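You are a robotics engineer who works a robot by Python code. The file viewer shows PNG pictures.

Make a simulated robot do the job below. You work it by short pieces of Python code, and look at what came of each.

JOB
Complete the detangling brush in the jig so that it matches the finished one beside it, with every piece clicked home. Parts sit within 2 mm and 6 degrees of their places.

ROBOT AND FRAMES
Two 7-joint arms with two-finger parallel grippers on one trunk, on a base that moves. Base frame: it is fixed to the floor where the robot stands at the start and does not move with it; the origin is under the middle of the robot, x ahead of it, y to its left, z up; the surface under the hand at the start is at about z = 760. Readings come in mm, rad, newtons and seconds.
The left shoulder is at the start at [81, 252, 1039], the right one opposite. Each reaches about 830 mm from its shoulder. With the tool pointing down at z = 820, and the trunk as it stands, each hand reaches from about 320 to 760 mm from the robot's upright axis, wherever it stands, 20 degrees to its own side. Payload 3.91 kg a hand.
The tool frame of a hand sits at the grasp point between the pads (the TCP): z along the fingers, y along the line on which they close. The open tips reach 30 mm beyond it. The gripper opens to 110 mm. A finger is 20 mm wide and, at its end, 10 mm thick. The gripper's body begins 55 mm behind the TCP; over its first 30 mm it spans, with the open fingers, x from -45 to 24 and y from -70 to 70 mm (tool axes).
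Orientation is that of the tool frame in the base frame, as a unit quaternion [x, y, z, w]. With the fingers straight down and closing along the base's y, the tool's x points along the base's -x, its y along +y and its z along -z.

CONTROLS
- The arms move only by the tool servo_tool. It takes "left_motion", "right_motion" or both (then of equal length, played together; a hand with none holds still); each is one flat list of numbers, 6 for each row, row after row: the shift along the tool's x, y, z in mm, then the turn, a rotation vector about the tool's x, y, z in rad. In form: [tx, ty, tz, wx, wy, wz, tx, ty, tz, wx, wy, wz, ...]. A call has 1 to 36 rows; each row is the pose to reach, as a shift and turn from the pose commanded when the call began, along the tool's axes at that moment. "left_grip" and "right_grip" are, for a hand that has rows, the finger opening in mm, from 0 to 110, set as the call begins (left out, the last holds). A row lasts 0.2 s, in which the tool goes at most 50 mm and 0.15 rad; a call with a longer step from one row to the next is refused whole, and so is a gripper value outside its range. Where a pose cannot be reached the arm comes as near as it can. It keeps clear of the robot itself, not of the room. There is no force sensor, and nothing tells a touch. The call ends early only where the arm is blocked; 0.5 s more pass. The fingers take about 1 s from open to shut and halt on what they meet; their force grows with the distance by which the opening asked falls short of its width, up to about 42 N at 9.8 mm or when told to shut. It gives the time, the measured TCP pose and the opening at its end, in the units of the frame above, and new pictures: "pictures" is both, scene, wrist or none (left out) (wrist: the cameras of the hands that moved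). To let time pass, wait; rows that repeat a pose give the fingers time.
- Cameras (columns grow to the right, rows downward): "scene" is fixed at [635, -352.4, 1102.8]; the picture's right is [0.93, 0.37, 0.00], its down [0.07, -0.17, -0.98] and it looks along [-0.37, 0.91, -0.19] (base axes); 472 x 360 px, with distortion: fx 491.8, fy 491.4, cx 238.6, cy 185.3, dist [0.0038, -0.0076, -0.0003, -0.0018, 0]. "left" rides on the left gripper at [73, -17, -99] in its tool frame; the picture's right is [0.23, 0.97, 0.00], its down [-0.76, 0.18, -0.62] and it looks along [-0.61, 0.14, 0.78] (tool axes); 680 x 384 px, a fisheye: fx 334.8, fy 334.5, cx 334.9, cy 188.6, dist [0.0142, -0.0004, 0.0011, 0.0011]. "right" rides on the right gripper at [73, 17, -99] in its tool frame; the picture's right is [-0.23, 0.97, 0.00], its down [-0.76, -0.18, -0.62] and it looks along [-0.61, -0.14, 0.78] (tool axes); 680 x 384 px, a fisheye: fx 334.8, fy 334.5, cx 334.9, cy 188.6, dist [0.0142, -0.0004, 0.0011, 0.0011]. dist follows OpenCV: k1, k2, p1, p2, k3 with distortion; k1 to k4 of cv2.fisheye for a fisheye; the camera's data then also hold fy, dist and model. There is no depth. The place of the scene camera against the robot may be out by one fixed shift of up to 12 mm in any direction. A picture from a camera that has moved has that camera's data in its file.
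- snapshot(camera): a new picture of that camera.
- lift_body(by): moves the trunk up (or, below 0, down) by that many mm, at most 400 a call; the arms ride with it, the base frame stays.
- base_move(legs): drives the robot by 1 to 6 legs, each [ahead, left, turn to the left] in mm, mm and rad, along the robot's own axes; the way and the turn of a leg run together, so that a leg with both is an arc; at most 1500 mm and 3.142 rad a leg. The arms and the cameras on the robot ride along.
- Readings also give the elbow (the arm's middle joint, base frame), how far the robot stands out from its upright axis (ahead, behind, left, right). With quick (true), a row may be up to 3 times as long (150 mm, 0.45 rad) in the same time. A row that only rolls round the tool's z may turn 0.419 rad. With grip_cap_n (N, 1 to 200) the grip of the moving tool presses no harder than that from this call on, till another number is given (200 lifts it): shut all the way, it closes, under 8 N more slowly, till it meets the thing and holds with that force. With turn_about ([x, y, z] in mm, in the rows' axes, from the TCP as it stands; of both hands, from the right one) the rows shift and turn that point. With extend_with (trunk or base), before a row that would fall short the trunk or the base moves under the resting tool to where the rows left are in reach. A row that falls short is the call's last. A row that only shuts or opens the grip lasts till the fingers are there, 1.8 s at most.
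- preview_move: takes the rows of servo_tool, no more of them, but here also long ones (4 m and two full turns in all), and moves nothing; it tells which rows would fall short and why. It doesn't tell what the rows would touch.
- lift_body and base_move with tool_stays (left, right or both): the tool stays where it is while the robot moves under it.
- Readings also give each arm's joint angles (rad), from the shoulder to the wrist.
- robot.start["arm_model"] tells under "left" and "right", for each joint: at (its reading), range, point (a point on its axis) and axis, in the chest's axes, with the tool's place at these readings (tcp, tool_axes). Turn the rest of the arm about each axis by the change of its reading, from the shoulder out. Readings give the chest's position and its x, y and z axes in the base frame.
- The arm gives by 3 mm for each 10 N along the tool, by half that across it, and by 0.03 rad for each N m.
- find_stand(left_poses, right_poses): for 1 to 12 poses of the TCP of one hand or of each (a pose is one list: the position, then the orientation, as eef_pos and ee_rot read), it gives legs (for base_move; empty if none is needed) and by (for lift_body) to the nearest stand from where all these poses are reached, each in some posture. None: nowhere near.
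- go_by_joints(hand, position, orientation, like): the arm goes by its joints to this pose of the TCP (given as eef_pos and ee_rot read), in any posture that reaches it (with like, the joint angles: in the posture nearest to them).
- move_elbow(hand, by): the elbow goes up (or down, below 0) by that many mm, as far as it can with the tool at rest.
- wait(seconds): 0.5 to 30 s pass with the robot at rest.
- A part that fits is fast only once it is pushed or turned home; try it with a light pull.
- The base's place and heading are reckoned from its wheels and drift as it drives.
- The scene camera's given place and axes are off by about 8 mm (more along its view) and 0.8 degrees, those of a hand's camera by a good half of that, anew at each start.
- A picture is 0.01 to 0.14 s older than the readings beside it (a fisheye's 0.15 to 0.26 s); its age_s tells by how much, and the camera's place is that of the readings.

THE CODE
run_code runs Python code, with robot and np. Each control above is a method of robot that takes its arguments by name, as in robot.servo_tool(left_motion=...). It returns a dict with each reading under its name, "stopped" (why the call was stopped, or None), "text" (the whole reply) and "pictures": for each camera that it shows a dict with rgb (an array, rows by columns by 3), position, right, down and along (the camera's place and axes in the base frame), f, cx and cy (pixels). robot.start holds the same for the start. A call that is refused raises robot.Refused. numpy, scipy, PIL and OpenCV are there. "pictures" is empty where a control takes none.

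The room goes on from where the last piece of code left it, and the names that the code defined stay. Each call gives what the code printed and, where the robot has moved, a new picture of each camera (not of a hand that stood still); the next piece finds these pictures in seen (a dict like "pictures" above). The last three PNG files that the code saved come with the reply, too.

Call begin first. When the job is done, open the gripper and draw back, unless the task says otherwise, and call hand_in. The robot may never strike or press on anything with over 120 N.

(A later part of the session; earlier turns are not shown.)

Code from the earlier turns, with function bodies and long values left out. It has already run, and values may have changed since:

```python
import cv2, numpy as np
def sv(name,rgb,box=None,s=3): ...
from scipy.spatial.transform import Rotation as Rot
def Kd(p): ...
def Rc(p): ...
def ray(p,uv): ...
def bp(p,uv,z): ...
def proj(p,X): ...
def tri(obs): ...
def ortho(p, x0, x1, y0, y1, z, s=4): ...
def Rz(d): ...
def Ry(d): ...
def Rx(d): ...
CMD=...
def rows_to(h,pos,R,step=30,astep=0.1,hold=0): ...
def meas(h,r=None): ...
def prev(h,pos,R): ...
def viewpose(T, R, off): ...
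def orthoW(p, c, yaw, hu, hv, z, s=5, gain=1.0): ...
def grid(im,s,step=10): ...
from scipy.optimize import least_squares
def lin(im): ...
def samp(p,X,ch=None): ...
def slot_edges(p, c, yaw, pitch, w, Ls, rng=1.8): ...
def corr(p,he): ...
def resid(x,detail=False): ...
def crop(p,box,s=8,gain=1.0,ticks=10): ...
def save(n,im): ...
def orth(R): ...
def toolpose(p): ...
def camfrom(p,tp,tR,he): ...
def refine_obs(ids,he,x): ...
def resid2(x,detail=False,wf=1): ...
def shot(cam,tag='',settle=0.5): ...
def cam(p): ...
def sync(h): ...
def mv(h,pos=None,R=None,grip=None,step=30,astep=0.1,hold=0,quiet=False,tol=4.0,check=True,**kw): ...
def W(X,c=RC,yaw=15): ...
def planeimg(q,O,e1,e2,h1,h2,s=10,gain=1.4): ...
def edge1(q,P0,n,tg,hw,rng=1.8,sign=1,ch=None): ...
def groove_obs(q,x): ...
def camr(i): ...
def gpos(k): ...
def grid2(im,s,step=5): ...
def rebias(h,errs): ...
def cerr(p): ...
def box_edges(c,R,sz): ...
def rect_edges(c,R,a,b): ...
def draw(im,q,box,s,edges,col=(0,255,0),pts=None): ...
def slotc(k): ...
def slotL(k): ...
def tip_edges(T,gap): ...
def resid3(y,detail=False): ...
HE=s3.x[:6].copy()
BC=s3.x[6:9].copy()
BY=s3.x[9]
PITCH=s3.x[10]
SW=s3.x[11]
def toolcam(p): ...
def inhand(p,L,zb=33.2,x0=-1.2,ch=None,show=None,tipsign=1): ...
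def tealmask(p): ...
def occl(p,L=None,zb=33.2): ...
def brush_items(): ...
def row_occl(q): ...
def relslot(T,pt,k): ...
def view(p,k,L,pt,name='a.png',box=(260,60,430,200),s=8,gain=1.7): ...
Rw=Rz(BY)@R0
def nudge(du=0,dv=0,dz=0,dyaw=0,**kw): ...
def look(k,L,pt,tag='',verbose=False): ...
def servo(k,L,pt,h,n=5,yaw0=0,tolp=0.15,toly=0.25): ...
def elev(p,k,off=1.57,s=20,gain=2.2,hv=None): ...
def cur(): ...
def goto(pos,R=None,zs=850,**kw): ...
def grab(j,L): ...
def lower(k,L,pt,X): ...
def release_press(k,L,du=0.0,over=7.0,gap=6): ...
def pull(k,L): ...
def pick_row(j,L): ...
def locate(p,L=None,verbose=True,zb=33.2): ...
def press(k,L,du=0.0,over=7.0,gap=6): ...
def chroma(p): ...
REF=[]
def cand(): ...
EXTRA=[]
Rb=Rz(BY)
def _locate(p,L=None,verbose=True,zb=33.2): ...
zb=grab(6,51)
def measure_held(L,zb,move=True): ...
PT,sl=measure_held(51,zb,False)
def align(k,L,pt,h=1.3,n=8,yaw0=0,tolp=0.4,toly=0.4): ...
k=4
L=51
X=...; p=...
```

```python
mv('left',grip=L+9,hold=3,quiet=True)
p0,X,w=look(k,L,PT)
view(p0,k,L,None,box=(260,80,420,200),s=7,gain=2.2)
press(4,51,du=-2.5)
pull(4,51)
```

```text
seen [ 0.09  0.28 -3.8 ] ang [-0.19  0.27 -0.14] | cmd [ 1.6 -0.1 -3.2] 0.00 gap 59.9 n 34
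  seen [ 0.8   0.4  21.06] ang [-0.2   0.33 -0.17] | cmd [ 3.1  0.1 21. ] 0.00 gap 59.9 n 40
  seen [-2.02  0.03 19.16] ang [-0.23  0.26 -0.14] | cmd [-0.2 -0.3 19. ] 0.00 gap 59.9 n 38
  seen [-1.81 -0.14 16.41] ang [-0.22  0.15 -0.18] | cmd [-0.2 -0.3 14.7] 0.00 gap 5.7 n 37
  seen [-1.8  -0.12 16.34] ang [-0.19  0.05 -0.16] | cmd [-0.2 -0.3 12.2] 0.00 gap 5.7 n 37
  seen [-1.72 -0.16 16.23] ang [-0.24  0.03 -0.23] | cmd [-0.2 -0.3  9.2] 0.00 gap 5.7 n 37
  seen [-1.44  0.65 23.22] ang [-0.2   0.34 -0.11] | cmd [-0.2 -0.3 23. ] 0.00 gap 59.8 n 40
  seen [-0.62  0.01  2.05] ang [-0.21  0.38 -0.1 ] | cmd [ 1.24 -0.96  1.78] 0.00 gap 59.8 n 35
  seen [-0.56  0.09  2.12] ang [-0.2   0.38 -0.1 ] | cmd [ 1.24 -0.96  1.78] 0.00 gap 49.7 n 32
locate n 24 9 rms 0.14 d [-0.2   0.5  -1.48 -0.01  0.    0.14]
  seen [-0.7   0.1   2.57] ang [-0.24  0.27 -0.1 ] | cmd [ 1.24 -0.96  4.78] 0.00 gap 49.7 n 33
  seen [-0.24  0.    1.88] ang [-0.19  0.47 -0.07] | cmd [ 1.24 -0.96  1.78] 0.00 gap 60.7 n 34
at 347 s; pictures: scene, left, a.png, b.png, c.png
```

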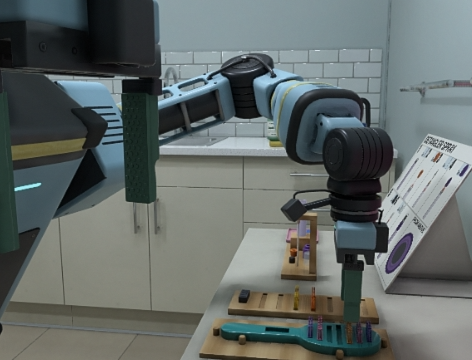

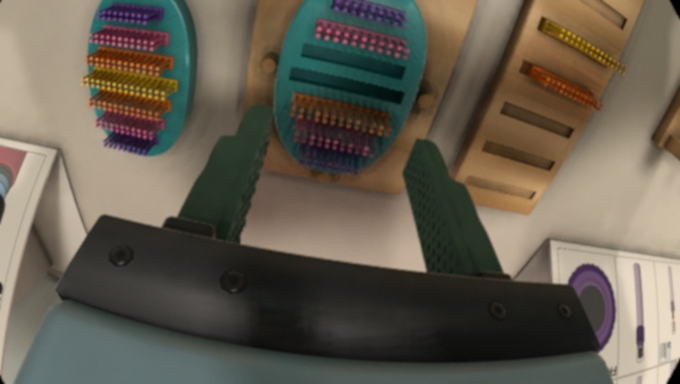

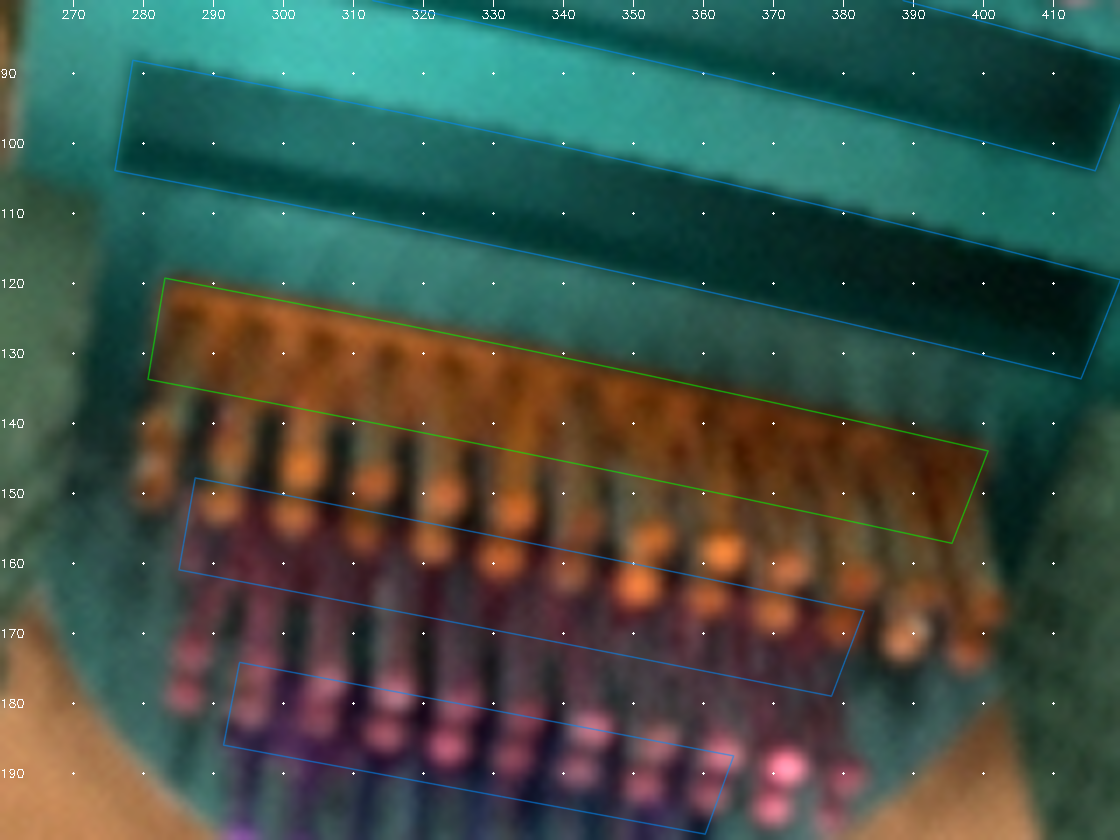

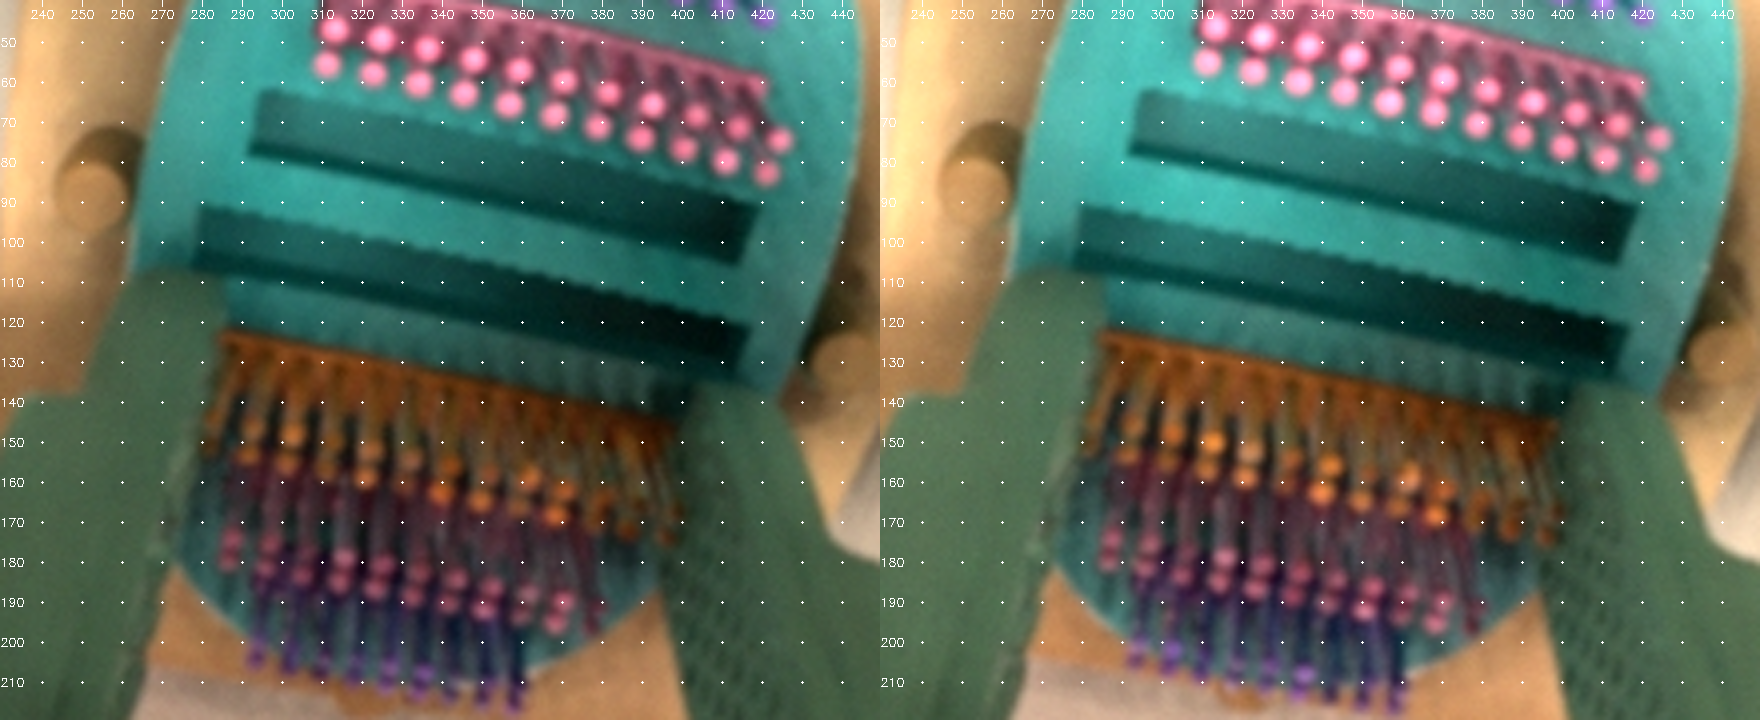

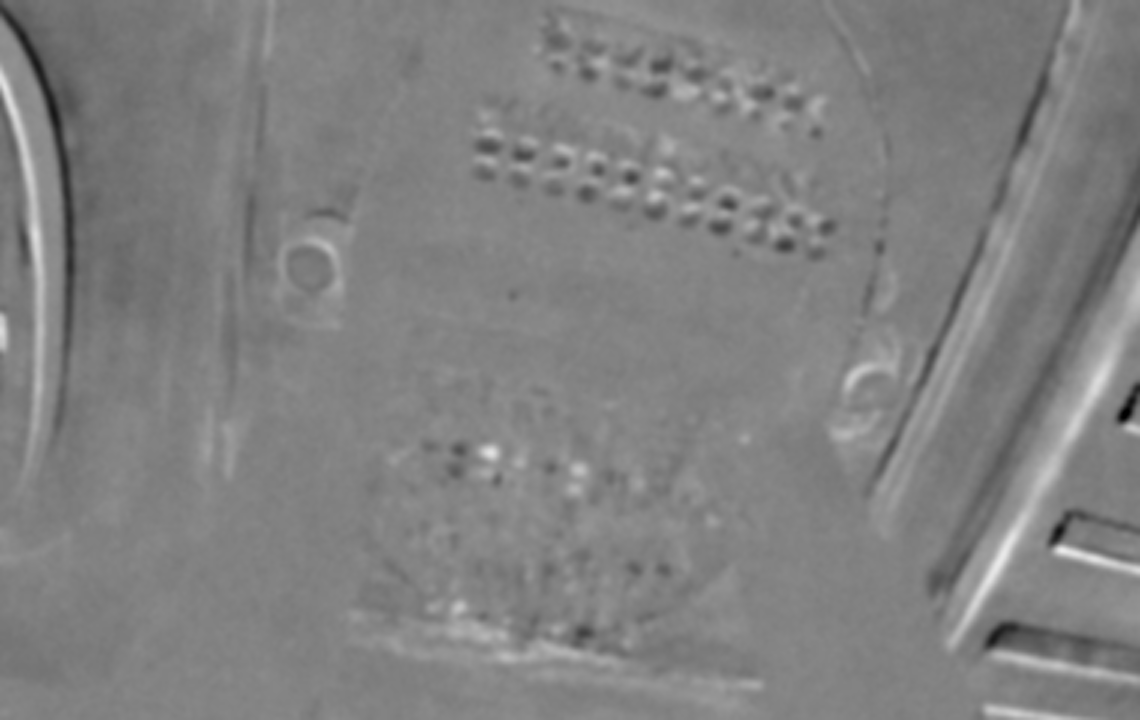

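```python
p=pick_row(3,51);zb=grab(3,51);PT,sl=measure_held(51,zb)
```

```text
pre [-0.66  0.45 36.62]
pre [-0.5  -0.71 30.8 ]
gap 51.2 z cmd 31.8 z meas 30.802109915065557
front-bottom edge x 2.36 slope deg 0.15 sd 0.03
gap 51.2 PT -0.18888888888889754 33.101054957532774
at 358 s; pictures: scene, left, b.png, a.png
```

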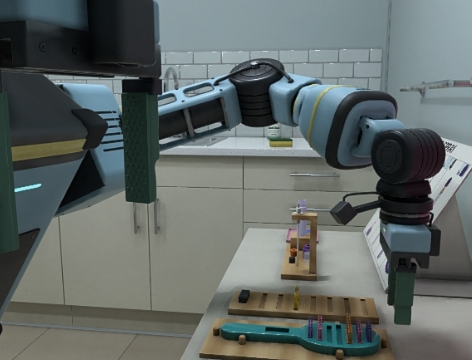

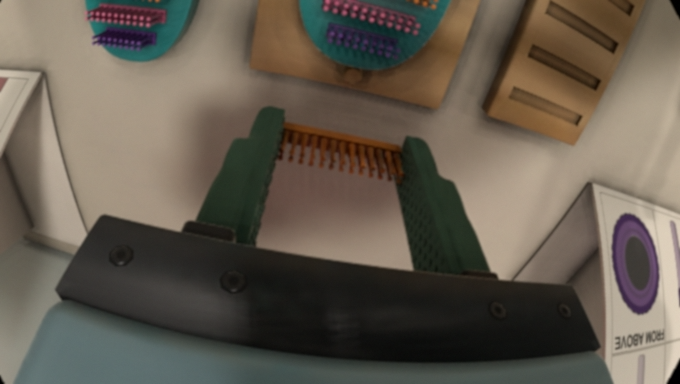

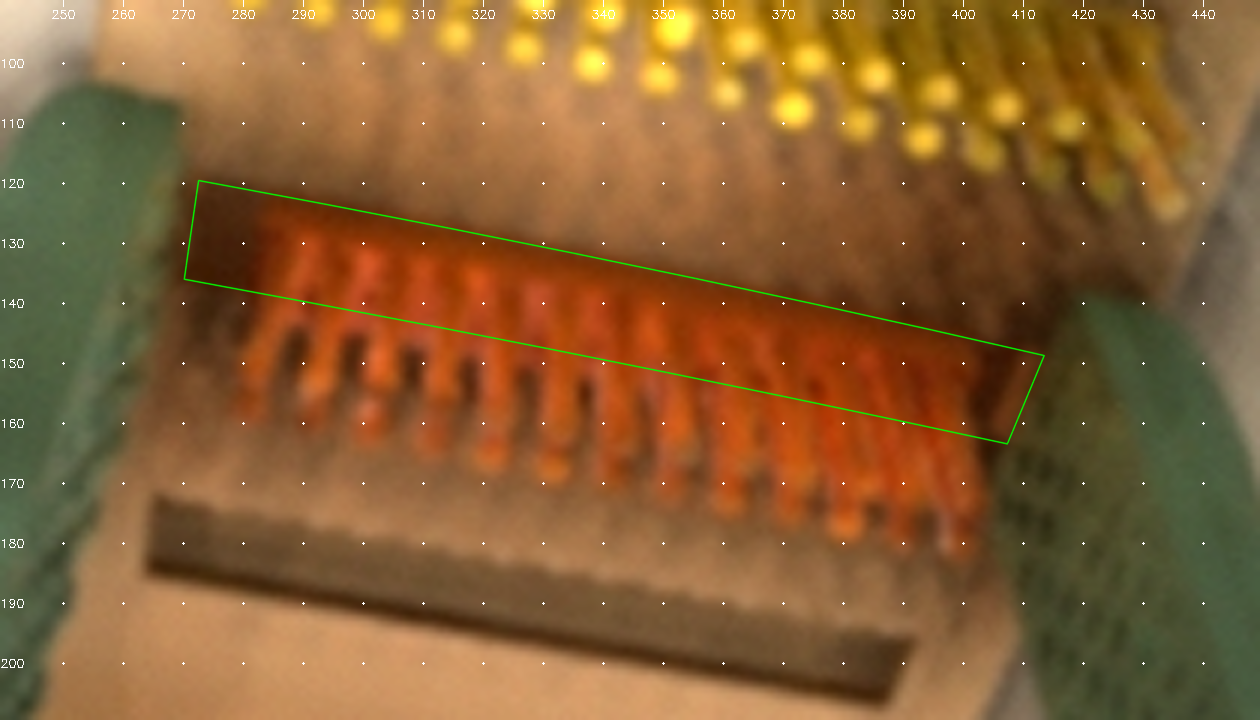

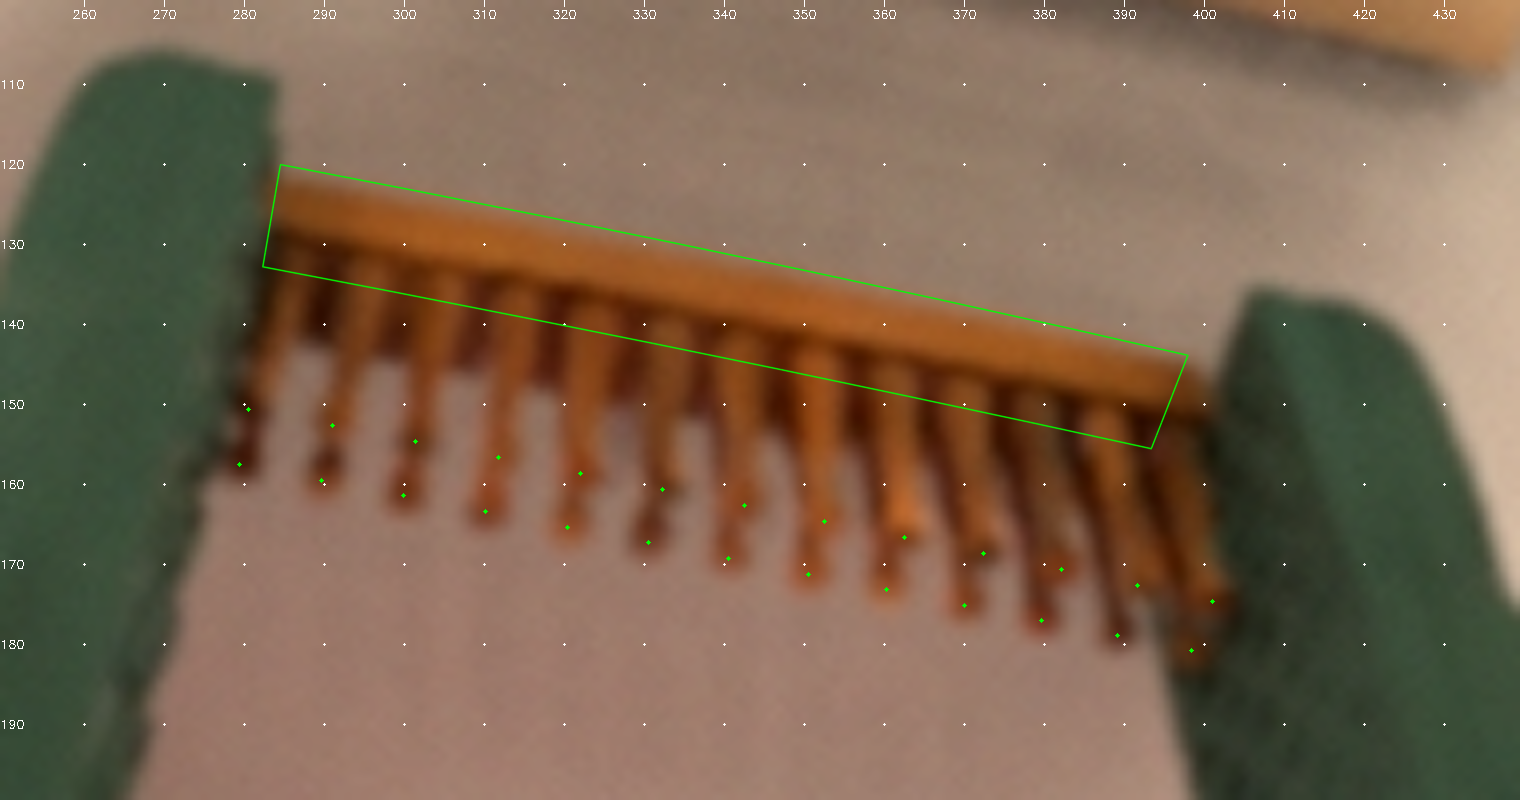

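```python
k=2;L=51
goto(slotc(k)-Rw@PT+[0,0,4]+Rb@[1.2,-0.4,0],Rw)
p,X,w=align(k,L,PT,yaw0=-sl)
view(p,k,L,PT,box=(250,0,450,210),s=6,gain=2.0);print(p['ob'].round())
```

```text
seen [-1.56  0.98  3.64] ang [-0.08  0.1  -0.25] | cmd [ 1.2 -0.4  4. ] 0.00 gap 51.2 n 12
  seen [-0.47  0.03  1.07] ang [-0.14  0.1  -0.3 ] | cmd [ 2.29 -1.08  1.3 ] 0.00 gap 51.2 n 12
  seen [0.46 0.06 1.23] ang [-0.08  0.13 -0.26] | cmd [ 2.62 -1.08  1.3 ] 0.00 gap 51.2 n 11
  seen [0.44 0.11 1.35] ang [-0.07  0.13 -0.26] | cmd [ 2.29 -1.08  1.3 ] 0.00 gap 51.2 n 11
  seen [0.46 0.1  1.36] ang [-0.08  0.13 -0.25] | cmd [ 1.99 -1.08  1.3 ] 0.00 gap 51.2 n 11
  seen [-0.48 -0.    1.2 ] ang [-0.11  0.1  -0.27] | cmd [ 1.66 -1.08  1.3 ] 0.00 gap 51.2 n 12
  seen [-0.5  -0.    1.21] ang [-0.11  0.1  -0.29] | cmd [ 1.99 -1.08  1.3 ] 0.00 gap 51.2 n 12
  seen [ 0.27 -0.41  0.94] ang [-0.13  0.08 -0.26] | cmd [ 2.34 -1.08  1.3 ] 0.00 gap 51.2 n 12
  seen [ 0.28 -0.4   1.05] ang [-0.13  0.08 -0.24] | cmd [ 2.16 -0.8   1.3 ] 0.00 gap 51.2 n 12
[[370.   8.]
 [378.  10.]
 [385.  12.]
 [328.  65.]
 [344.  69.]
 [360.  73.]
 [375.  76.]
 [390.  80.]
 [317.  68.]
 [399.  87.]
 [298.  95.]
 [401. 118.]]
at 368 s; pictures: scene, left, a.png
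```

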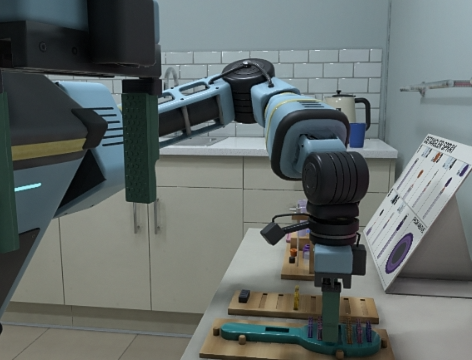

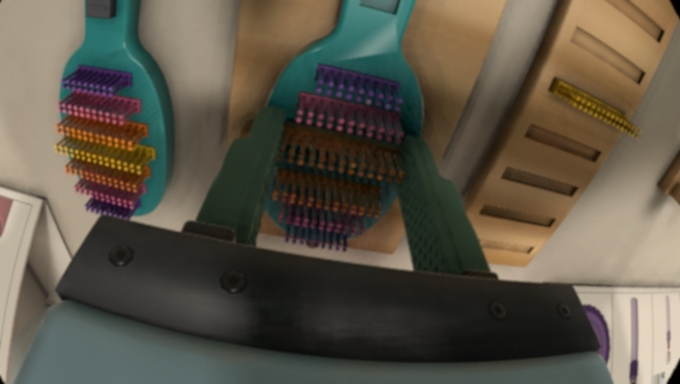

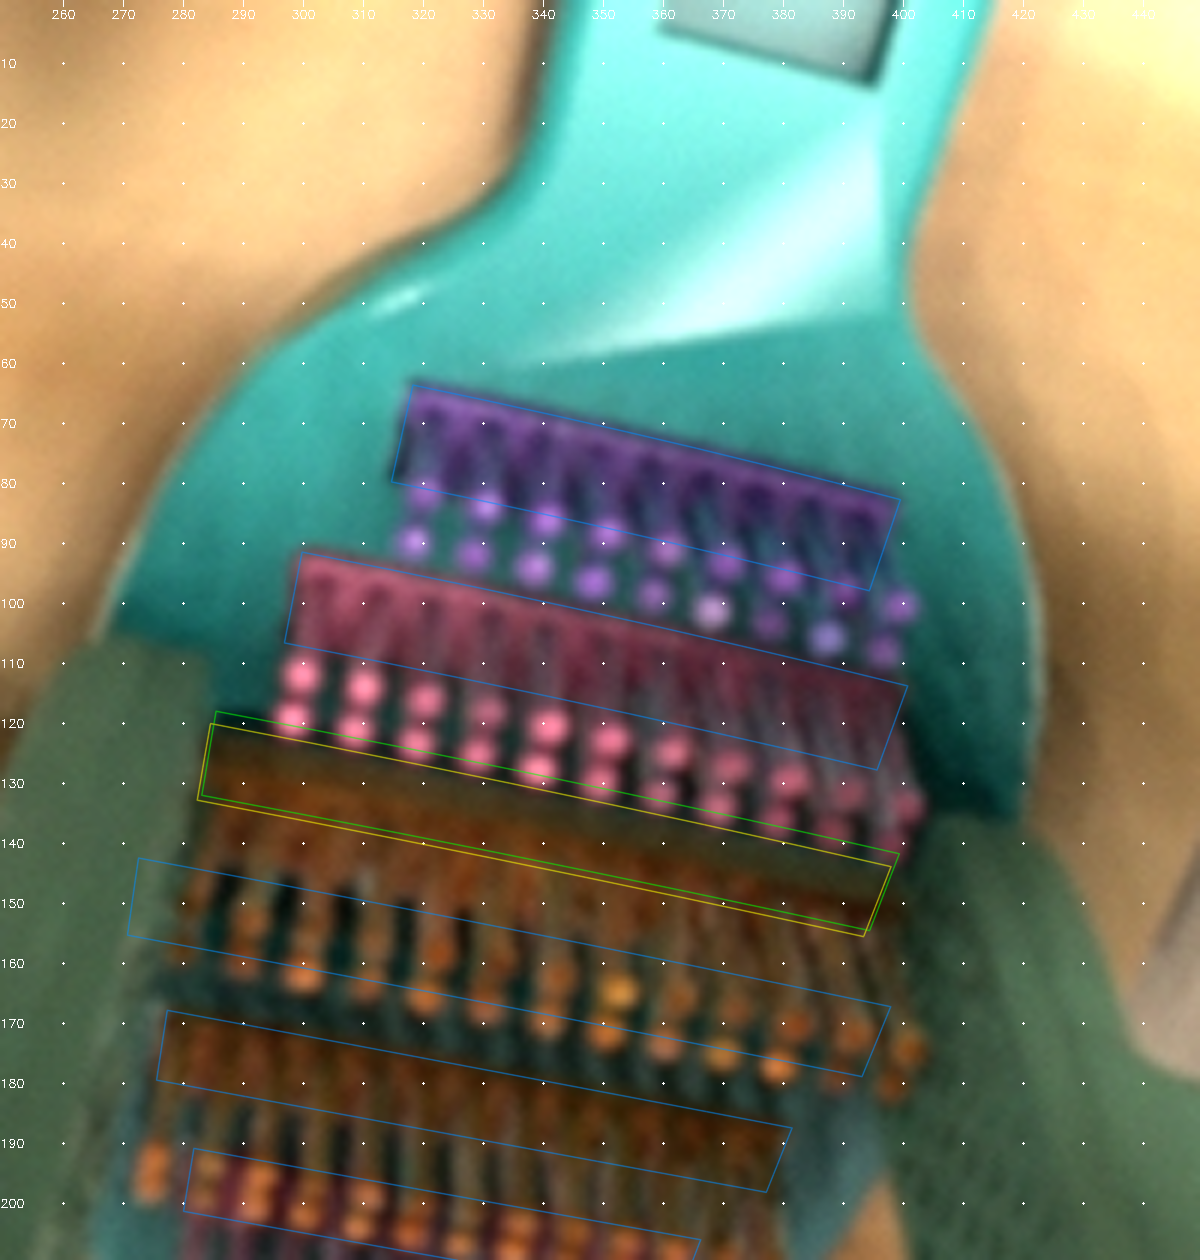

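```python
p,X,ok=lower(k,L,PT,X)
view(p,k,L,PT,'b.png',box=(260,80,420,200),s=7,gain=2.2)
if ok:
    mv('left',grip=L+9,hold=3,quiet=True)
    p0,X,w=look(k,L,PT)
    view(p0,k,L,None,box=(260,80,420,200),s=7,gain=2.2)
```

```text
seen [ 0.19 -0.41  0.21] ang [-0.09  0.11 -0.24] | cmd [ 2.16 -0.8  -0.2 ] 0.00 gap 51.2 n 12
  seen [ 0.21 -0.46 -1.37] ang [-0.07  0.14 -0.23] | cmd [ 2.16 -0.8  -1.7 ] 0.00 gap 51.2 n 12
  seen [ 0.18 -0.48 -2.42] ang [-0.15  0.1  -0.29] | cmd [ 2.16 -0.8  -2.78] 0.00 gap 51.2 n 12
  seen [ 0.14 -0.46 -2.31] ang [-0.15  0.1  -0.29] | cmd [ 2.16 -0.8  -2.78] 0.00 gap 60.1 n 12
at 372 s; pictures: scene, left, b.png, a.png
```

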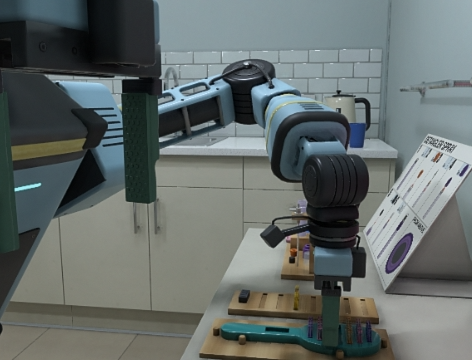

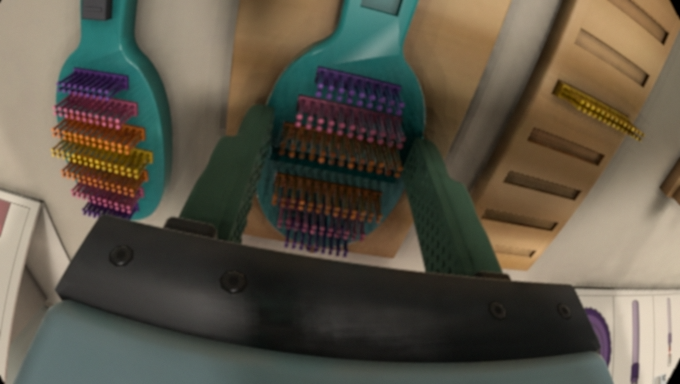

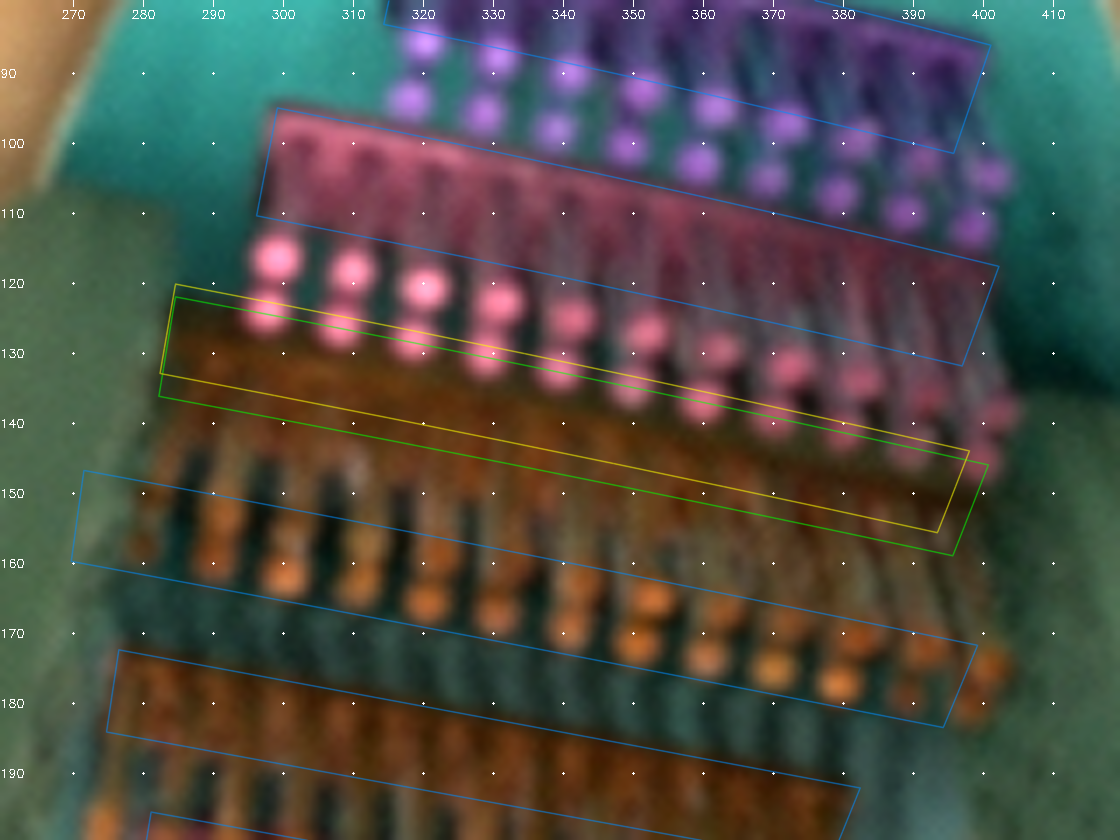

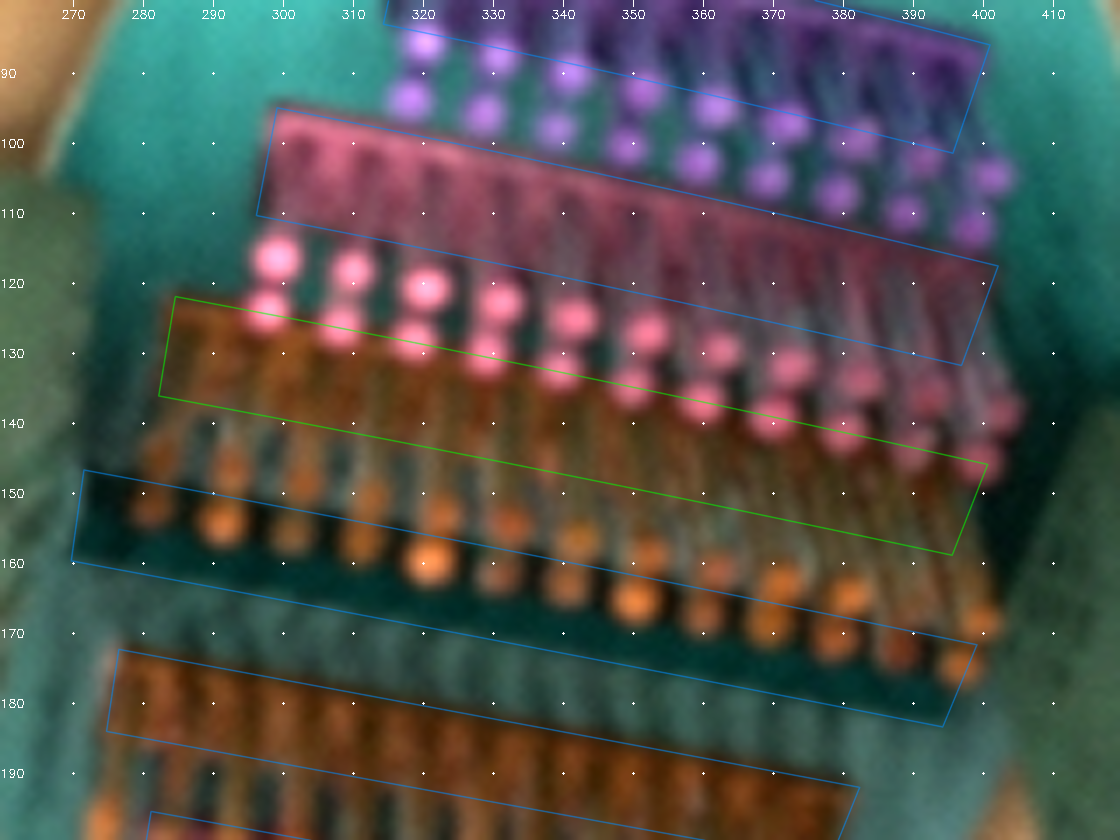

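```python
press(2,51,du=2.5)
pull(2,51)
```

```text
seen [ 0.11 -0.02 20.67] ang [-0.1   0.08 -0.14] | cmd [ 1.97 -0.6  21.  ] 0.00 gap 60.1 n 17
  seen [ 2.3   0.18 19.74] ang [-0.09  0.13 -0.15] | cmd [ 4.36 -0.58 19.  ] 0.00 gap 60.1 n 17
  seen [ 2.83 -0.03 16.42] ang [-0.04  0.03 -0.36] | cmd [ 4.36 -0.58 14.7 ] 0.00 gap 6.1 n 11
  seen [ 2.87 -0.03 16.32] ang [-0.03  0.01 -0.37] | cmd [ 4.36 -0.58 12.2 ] 0.00 gap 6.1 n 11
  seen [ 2.89 -0.02 16.25] ang [-0.02 -0.08 -0.33] | cmd [ 4.36 -0.58  9.2 ] 0.00 gap 6.1 n 11
  seen [ 2.94  0.18 23.22] ang [-0.13  0.   -0.22] | cmd [ 4.36 -0.58 23.  ] 0.00 gap 59.4 n 9
  seen [-0.24 -0.04  1.52] ang [-0.12  0.06 -0.3 ] | cmd [ 1.42 -0.77  1.78] 0.00 gap 59.4 n 12
  seen [-0.11 -0.15  1.54] ang [-0.11  0.05 -0.32] | cmd [ 1.42 -0.77  1.78] 0.00 gap 49.4 n 12
locate n 8 4 rms 0.11 d [-2.13  0.67 -1.14 -0.   -0.    0.  ]
  seen [-0.42 -0.31  2.83] ang [ 0.09  0.07 -0.24] | cmd [ 1.42 -0.77  4.78] 0.00 gap 49.4 n 12
  seen [-0.04 -1.19  2.07] ang [ 0.02  0.13 -0.22] | cmd [ 1.42 -0.77  1.78] 0.00 gap 60.5 n 12
at 395 s; pictures: scene, left, b.png, c.png
```

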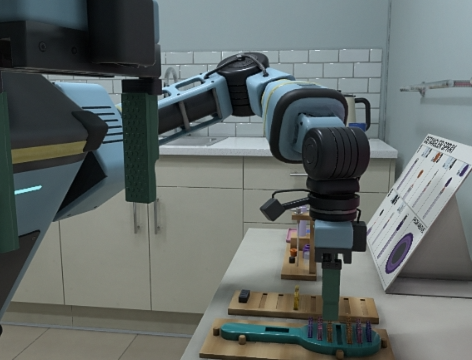

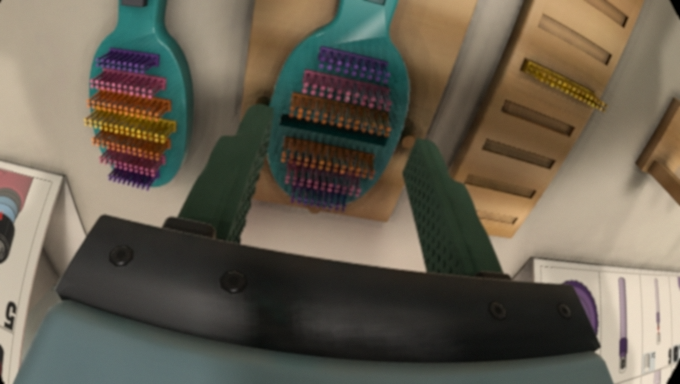

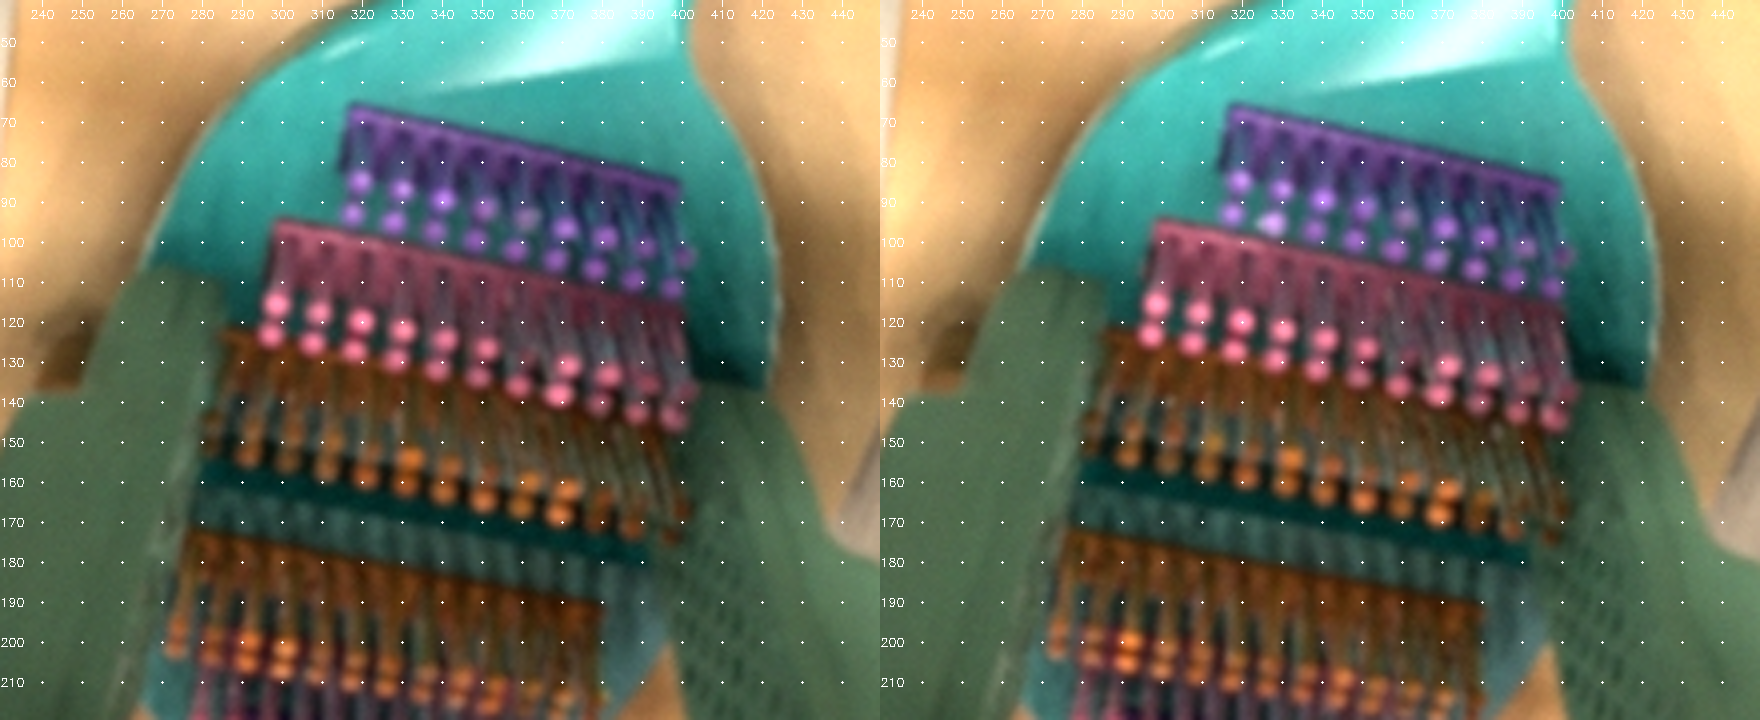

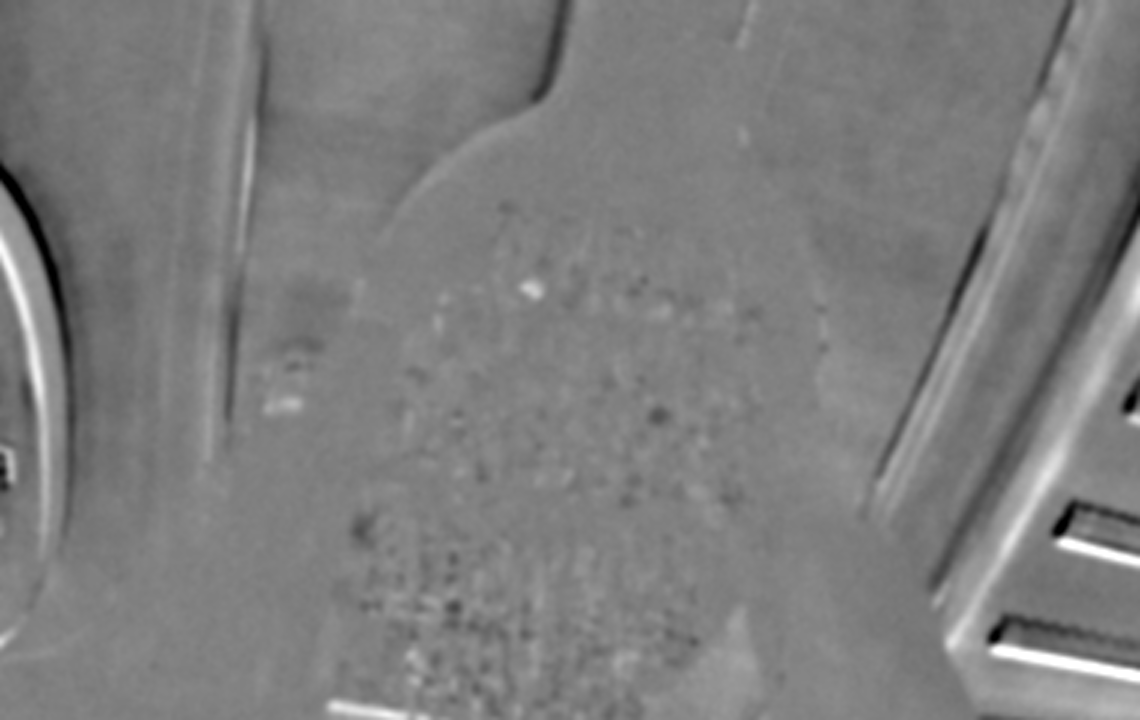

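```python
p=pick_row(2,59)
```

```text
pre [-0.67  0.1  37.53]
pre [-0.64 -0.48 31.48]
at 399 s; pictures: scene, left, b.png
```

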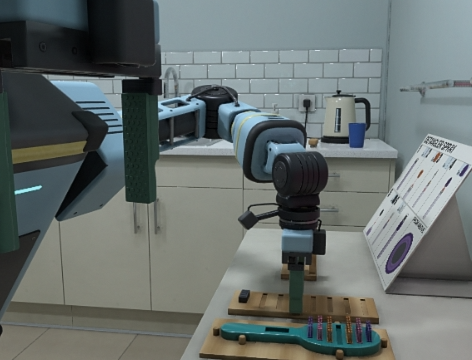

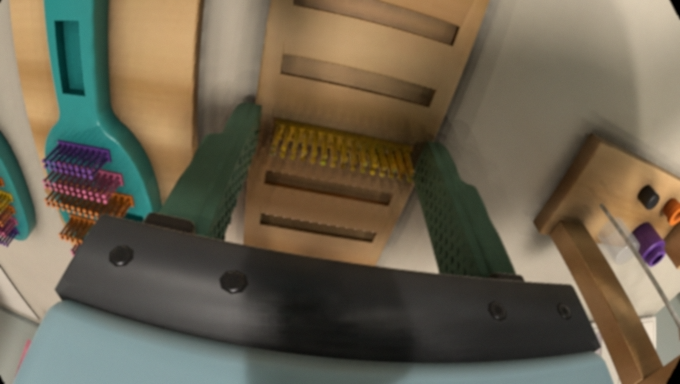

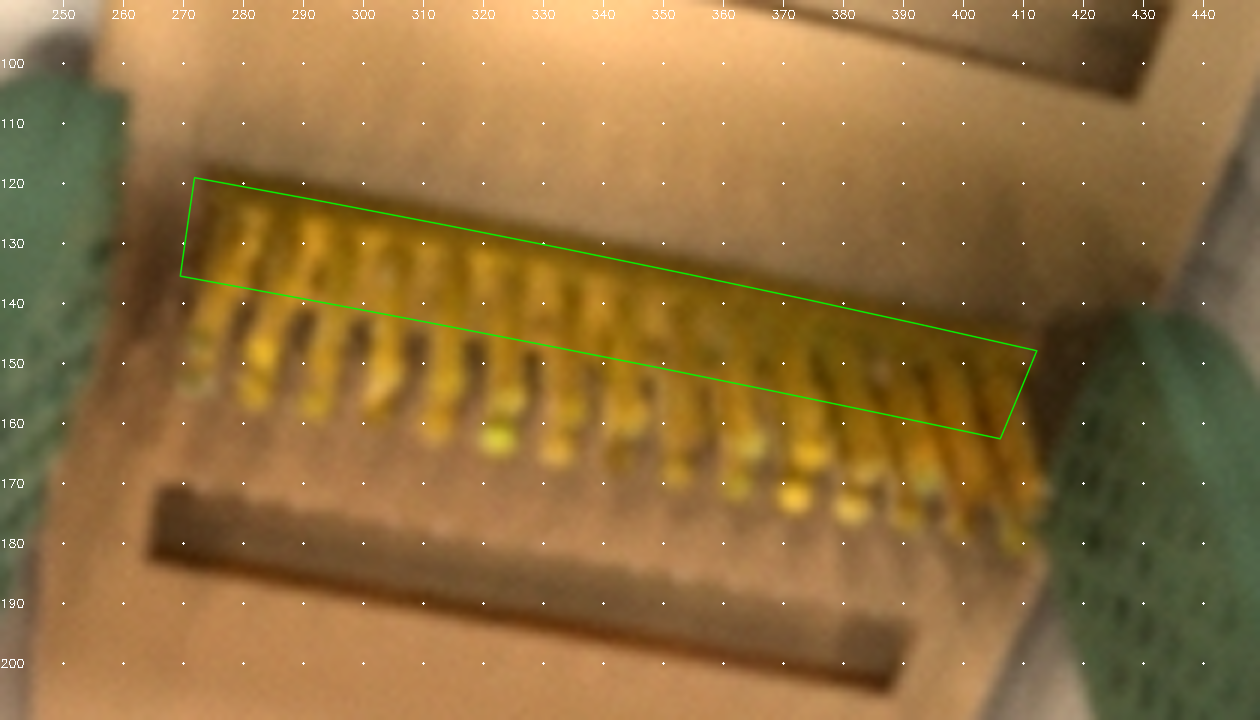

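```python
zb=grab(2,59);PT,sl=measure_held(59,zb)
```

```text
gap 59.1 z cmd 31.8 z meas 31.52980718852325
front-bottom edge x 3.61 slope deg 0.34 sd 0.06
gap 59.1 PT 1.0555555555555434 33.46490359426162
at 406 s; pictures: scene, left, a.png
```

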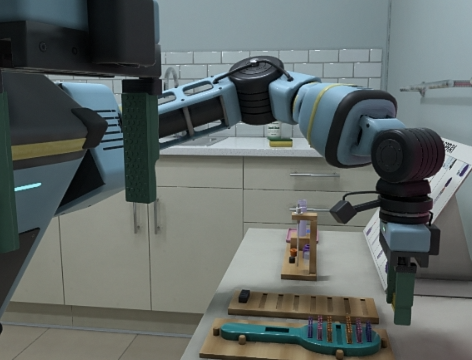

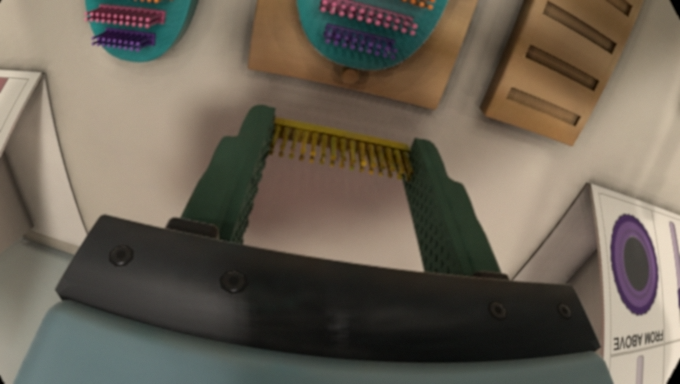

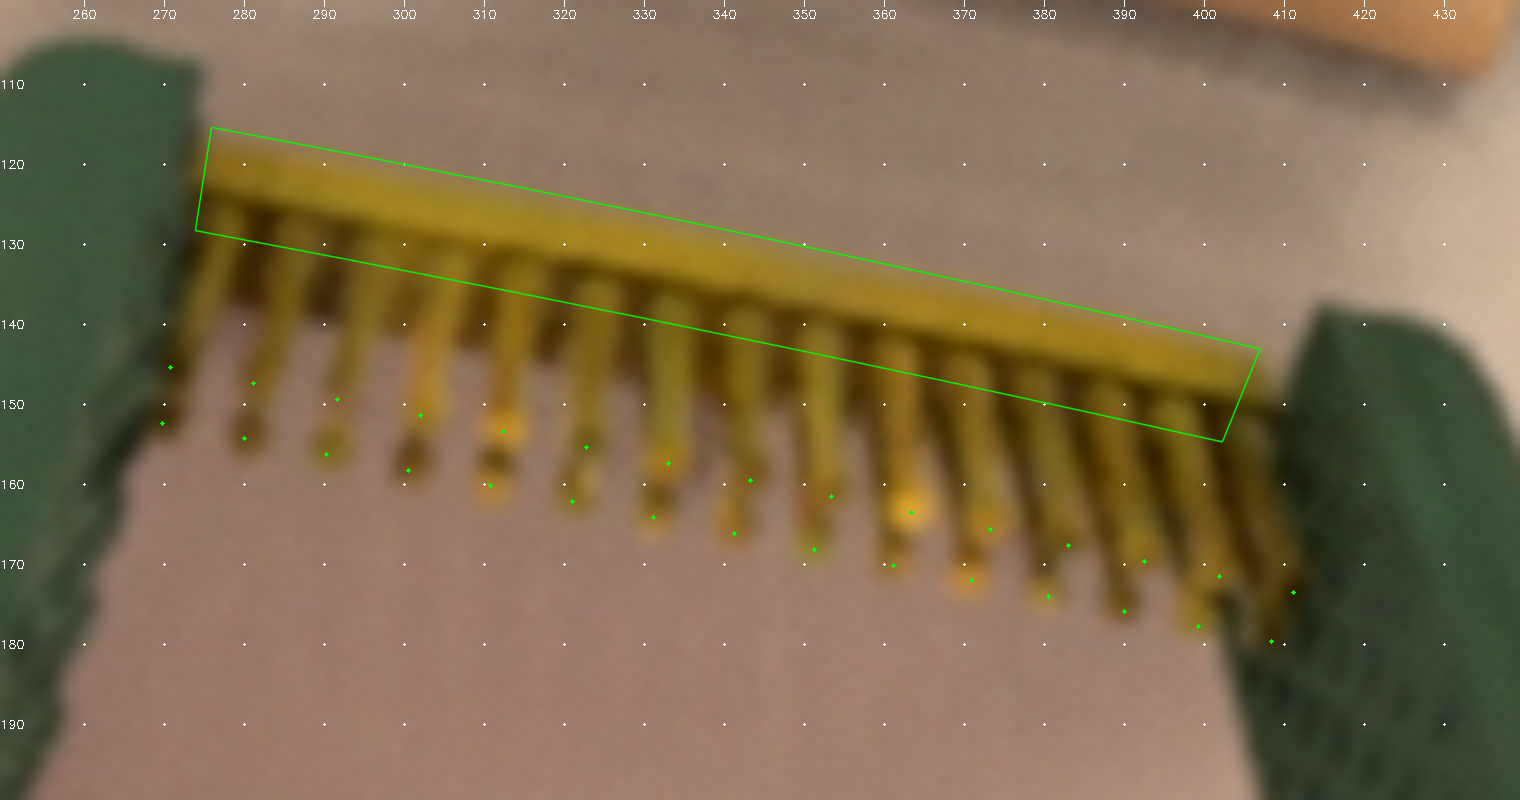

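```python
k=3;L=59
goto(slotc(k)-Rw@PT+[0,0,19]+Rb@[1.8,-0.7,0],Rw)
p,X,w=look(k,L,PT)
nudge(-0.7*X[0],-0.7*X[1],-15,step=6)
p,X,w=align(k,L,PT,yaw0=-sl,toly=0.3)
view(p,k,L,PT,box=(250,0,450,210),s=6,gain=2.0);print(len(p['ob']))
```

```text
seen [ 0.67 -0.63 18.91] ang [-0.22  0.31 -0.2 ] | cmd [ 1.8 -0.7 19. ] 0.00 gap 59.1 n 10
  seen [-0.31 -0.56  4.74] ang [-0.21  0.28 -0.17] | cmd [ 1.33 -0.26  4.  ] 0.00 gap 59.1 n 9
  seen [-0.38  0.49  2.55] ang [-0.19  0.32 -0.17] | cmd [1.55 0.13 1.3 ] 0.00 gap 59.1 n 9
  seen [-0.41  0.42  2.59] ang [-0.19  0.32 -0.18] | cmd [ 1.82 -0.21  1.3 ] 0.00 gap 59.1 n 9
  seen [-0.37  0.48  1.55] ang [-0.2   0.22 -0.17] | cmd [ 2.1 -0.5  1.3] 0.00 gap 59.1 n 9
  seen [-0.11 -0.55  1.01] ang [-0.2   0.28 -0.19] | cmd [ 2.36 -0.84  1.3 ] 0.00 gap 59.1 n 9
  seen [-0.4   0.41  1.29] ang [-0.18  0.3  -0.22] | cmd [ 2.36 -0.46  1.3 ] 0.00 gap 59.1 n 9
  seen [-0.36  0.37  1.32] ang [-0.17  0.3  -0.22] | cmd [ 2.64 -0.75  1.3 ] 0.00 gap 59.1 n 9
9
at 415 s; pictures: scene, left, a.png
```

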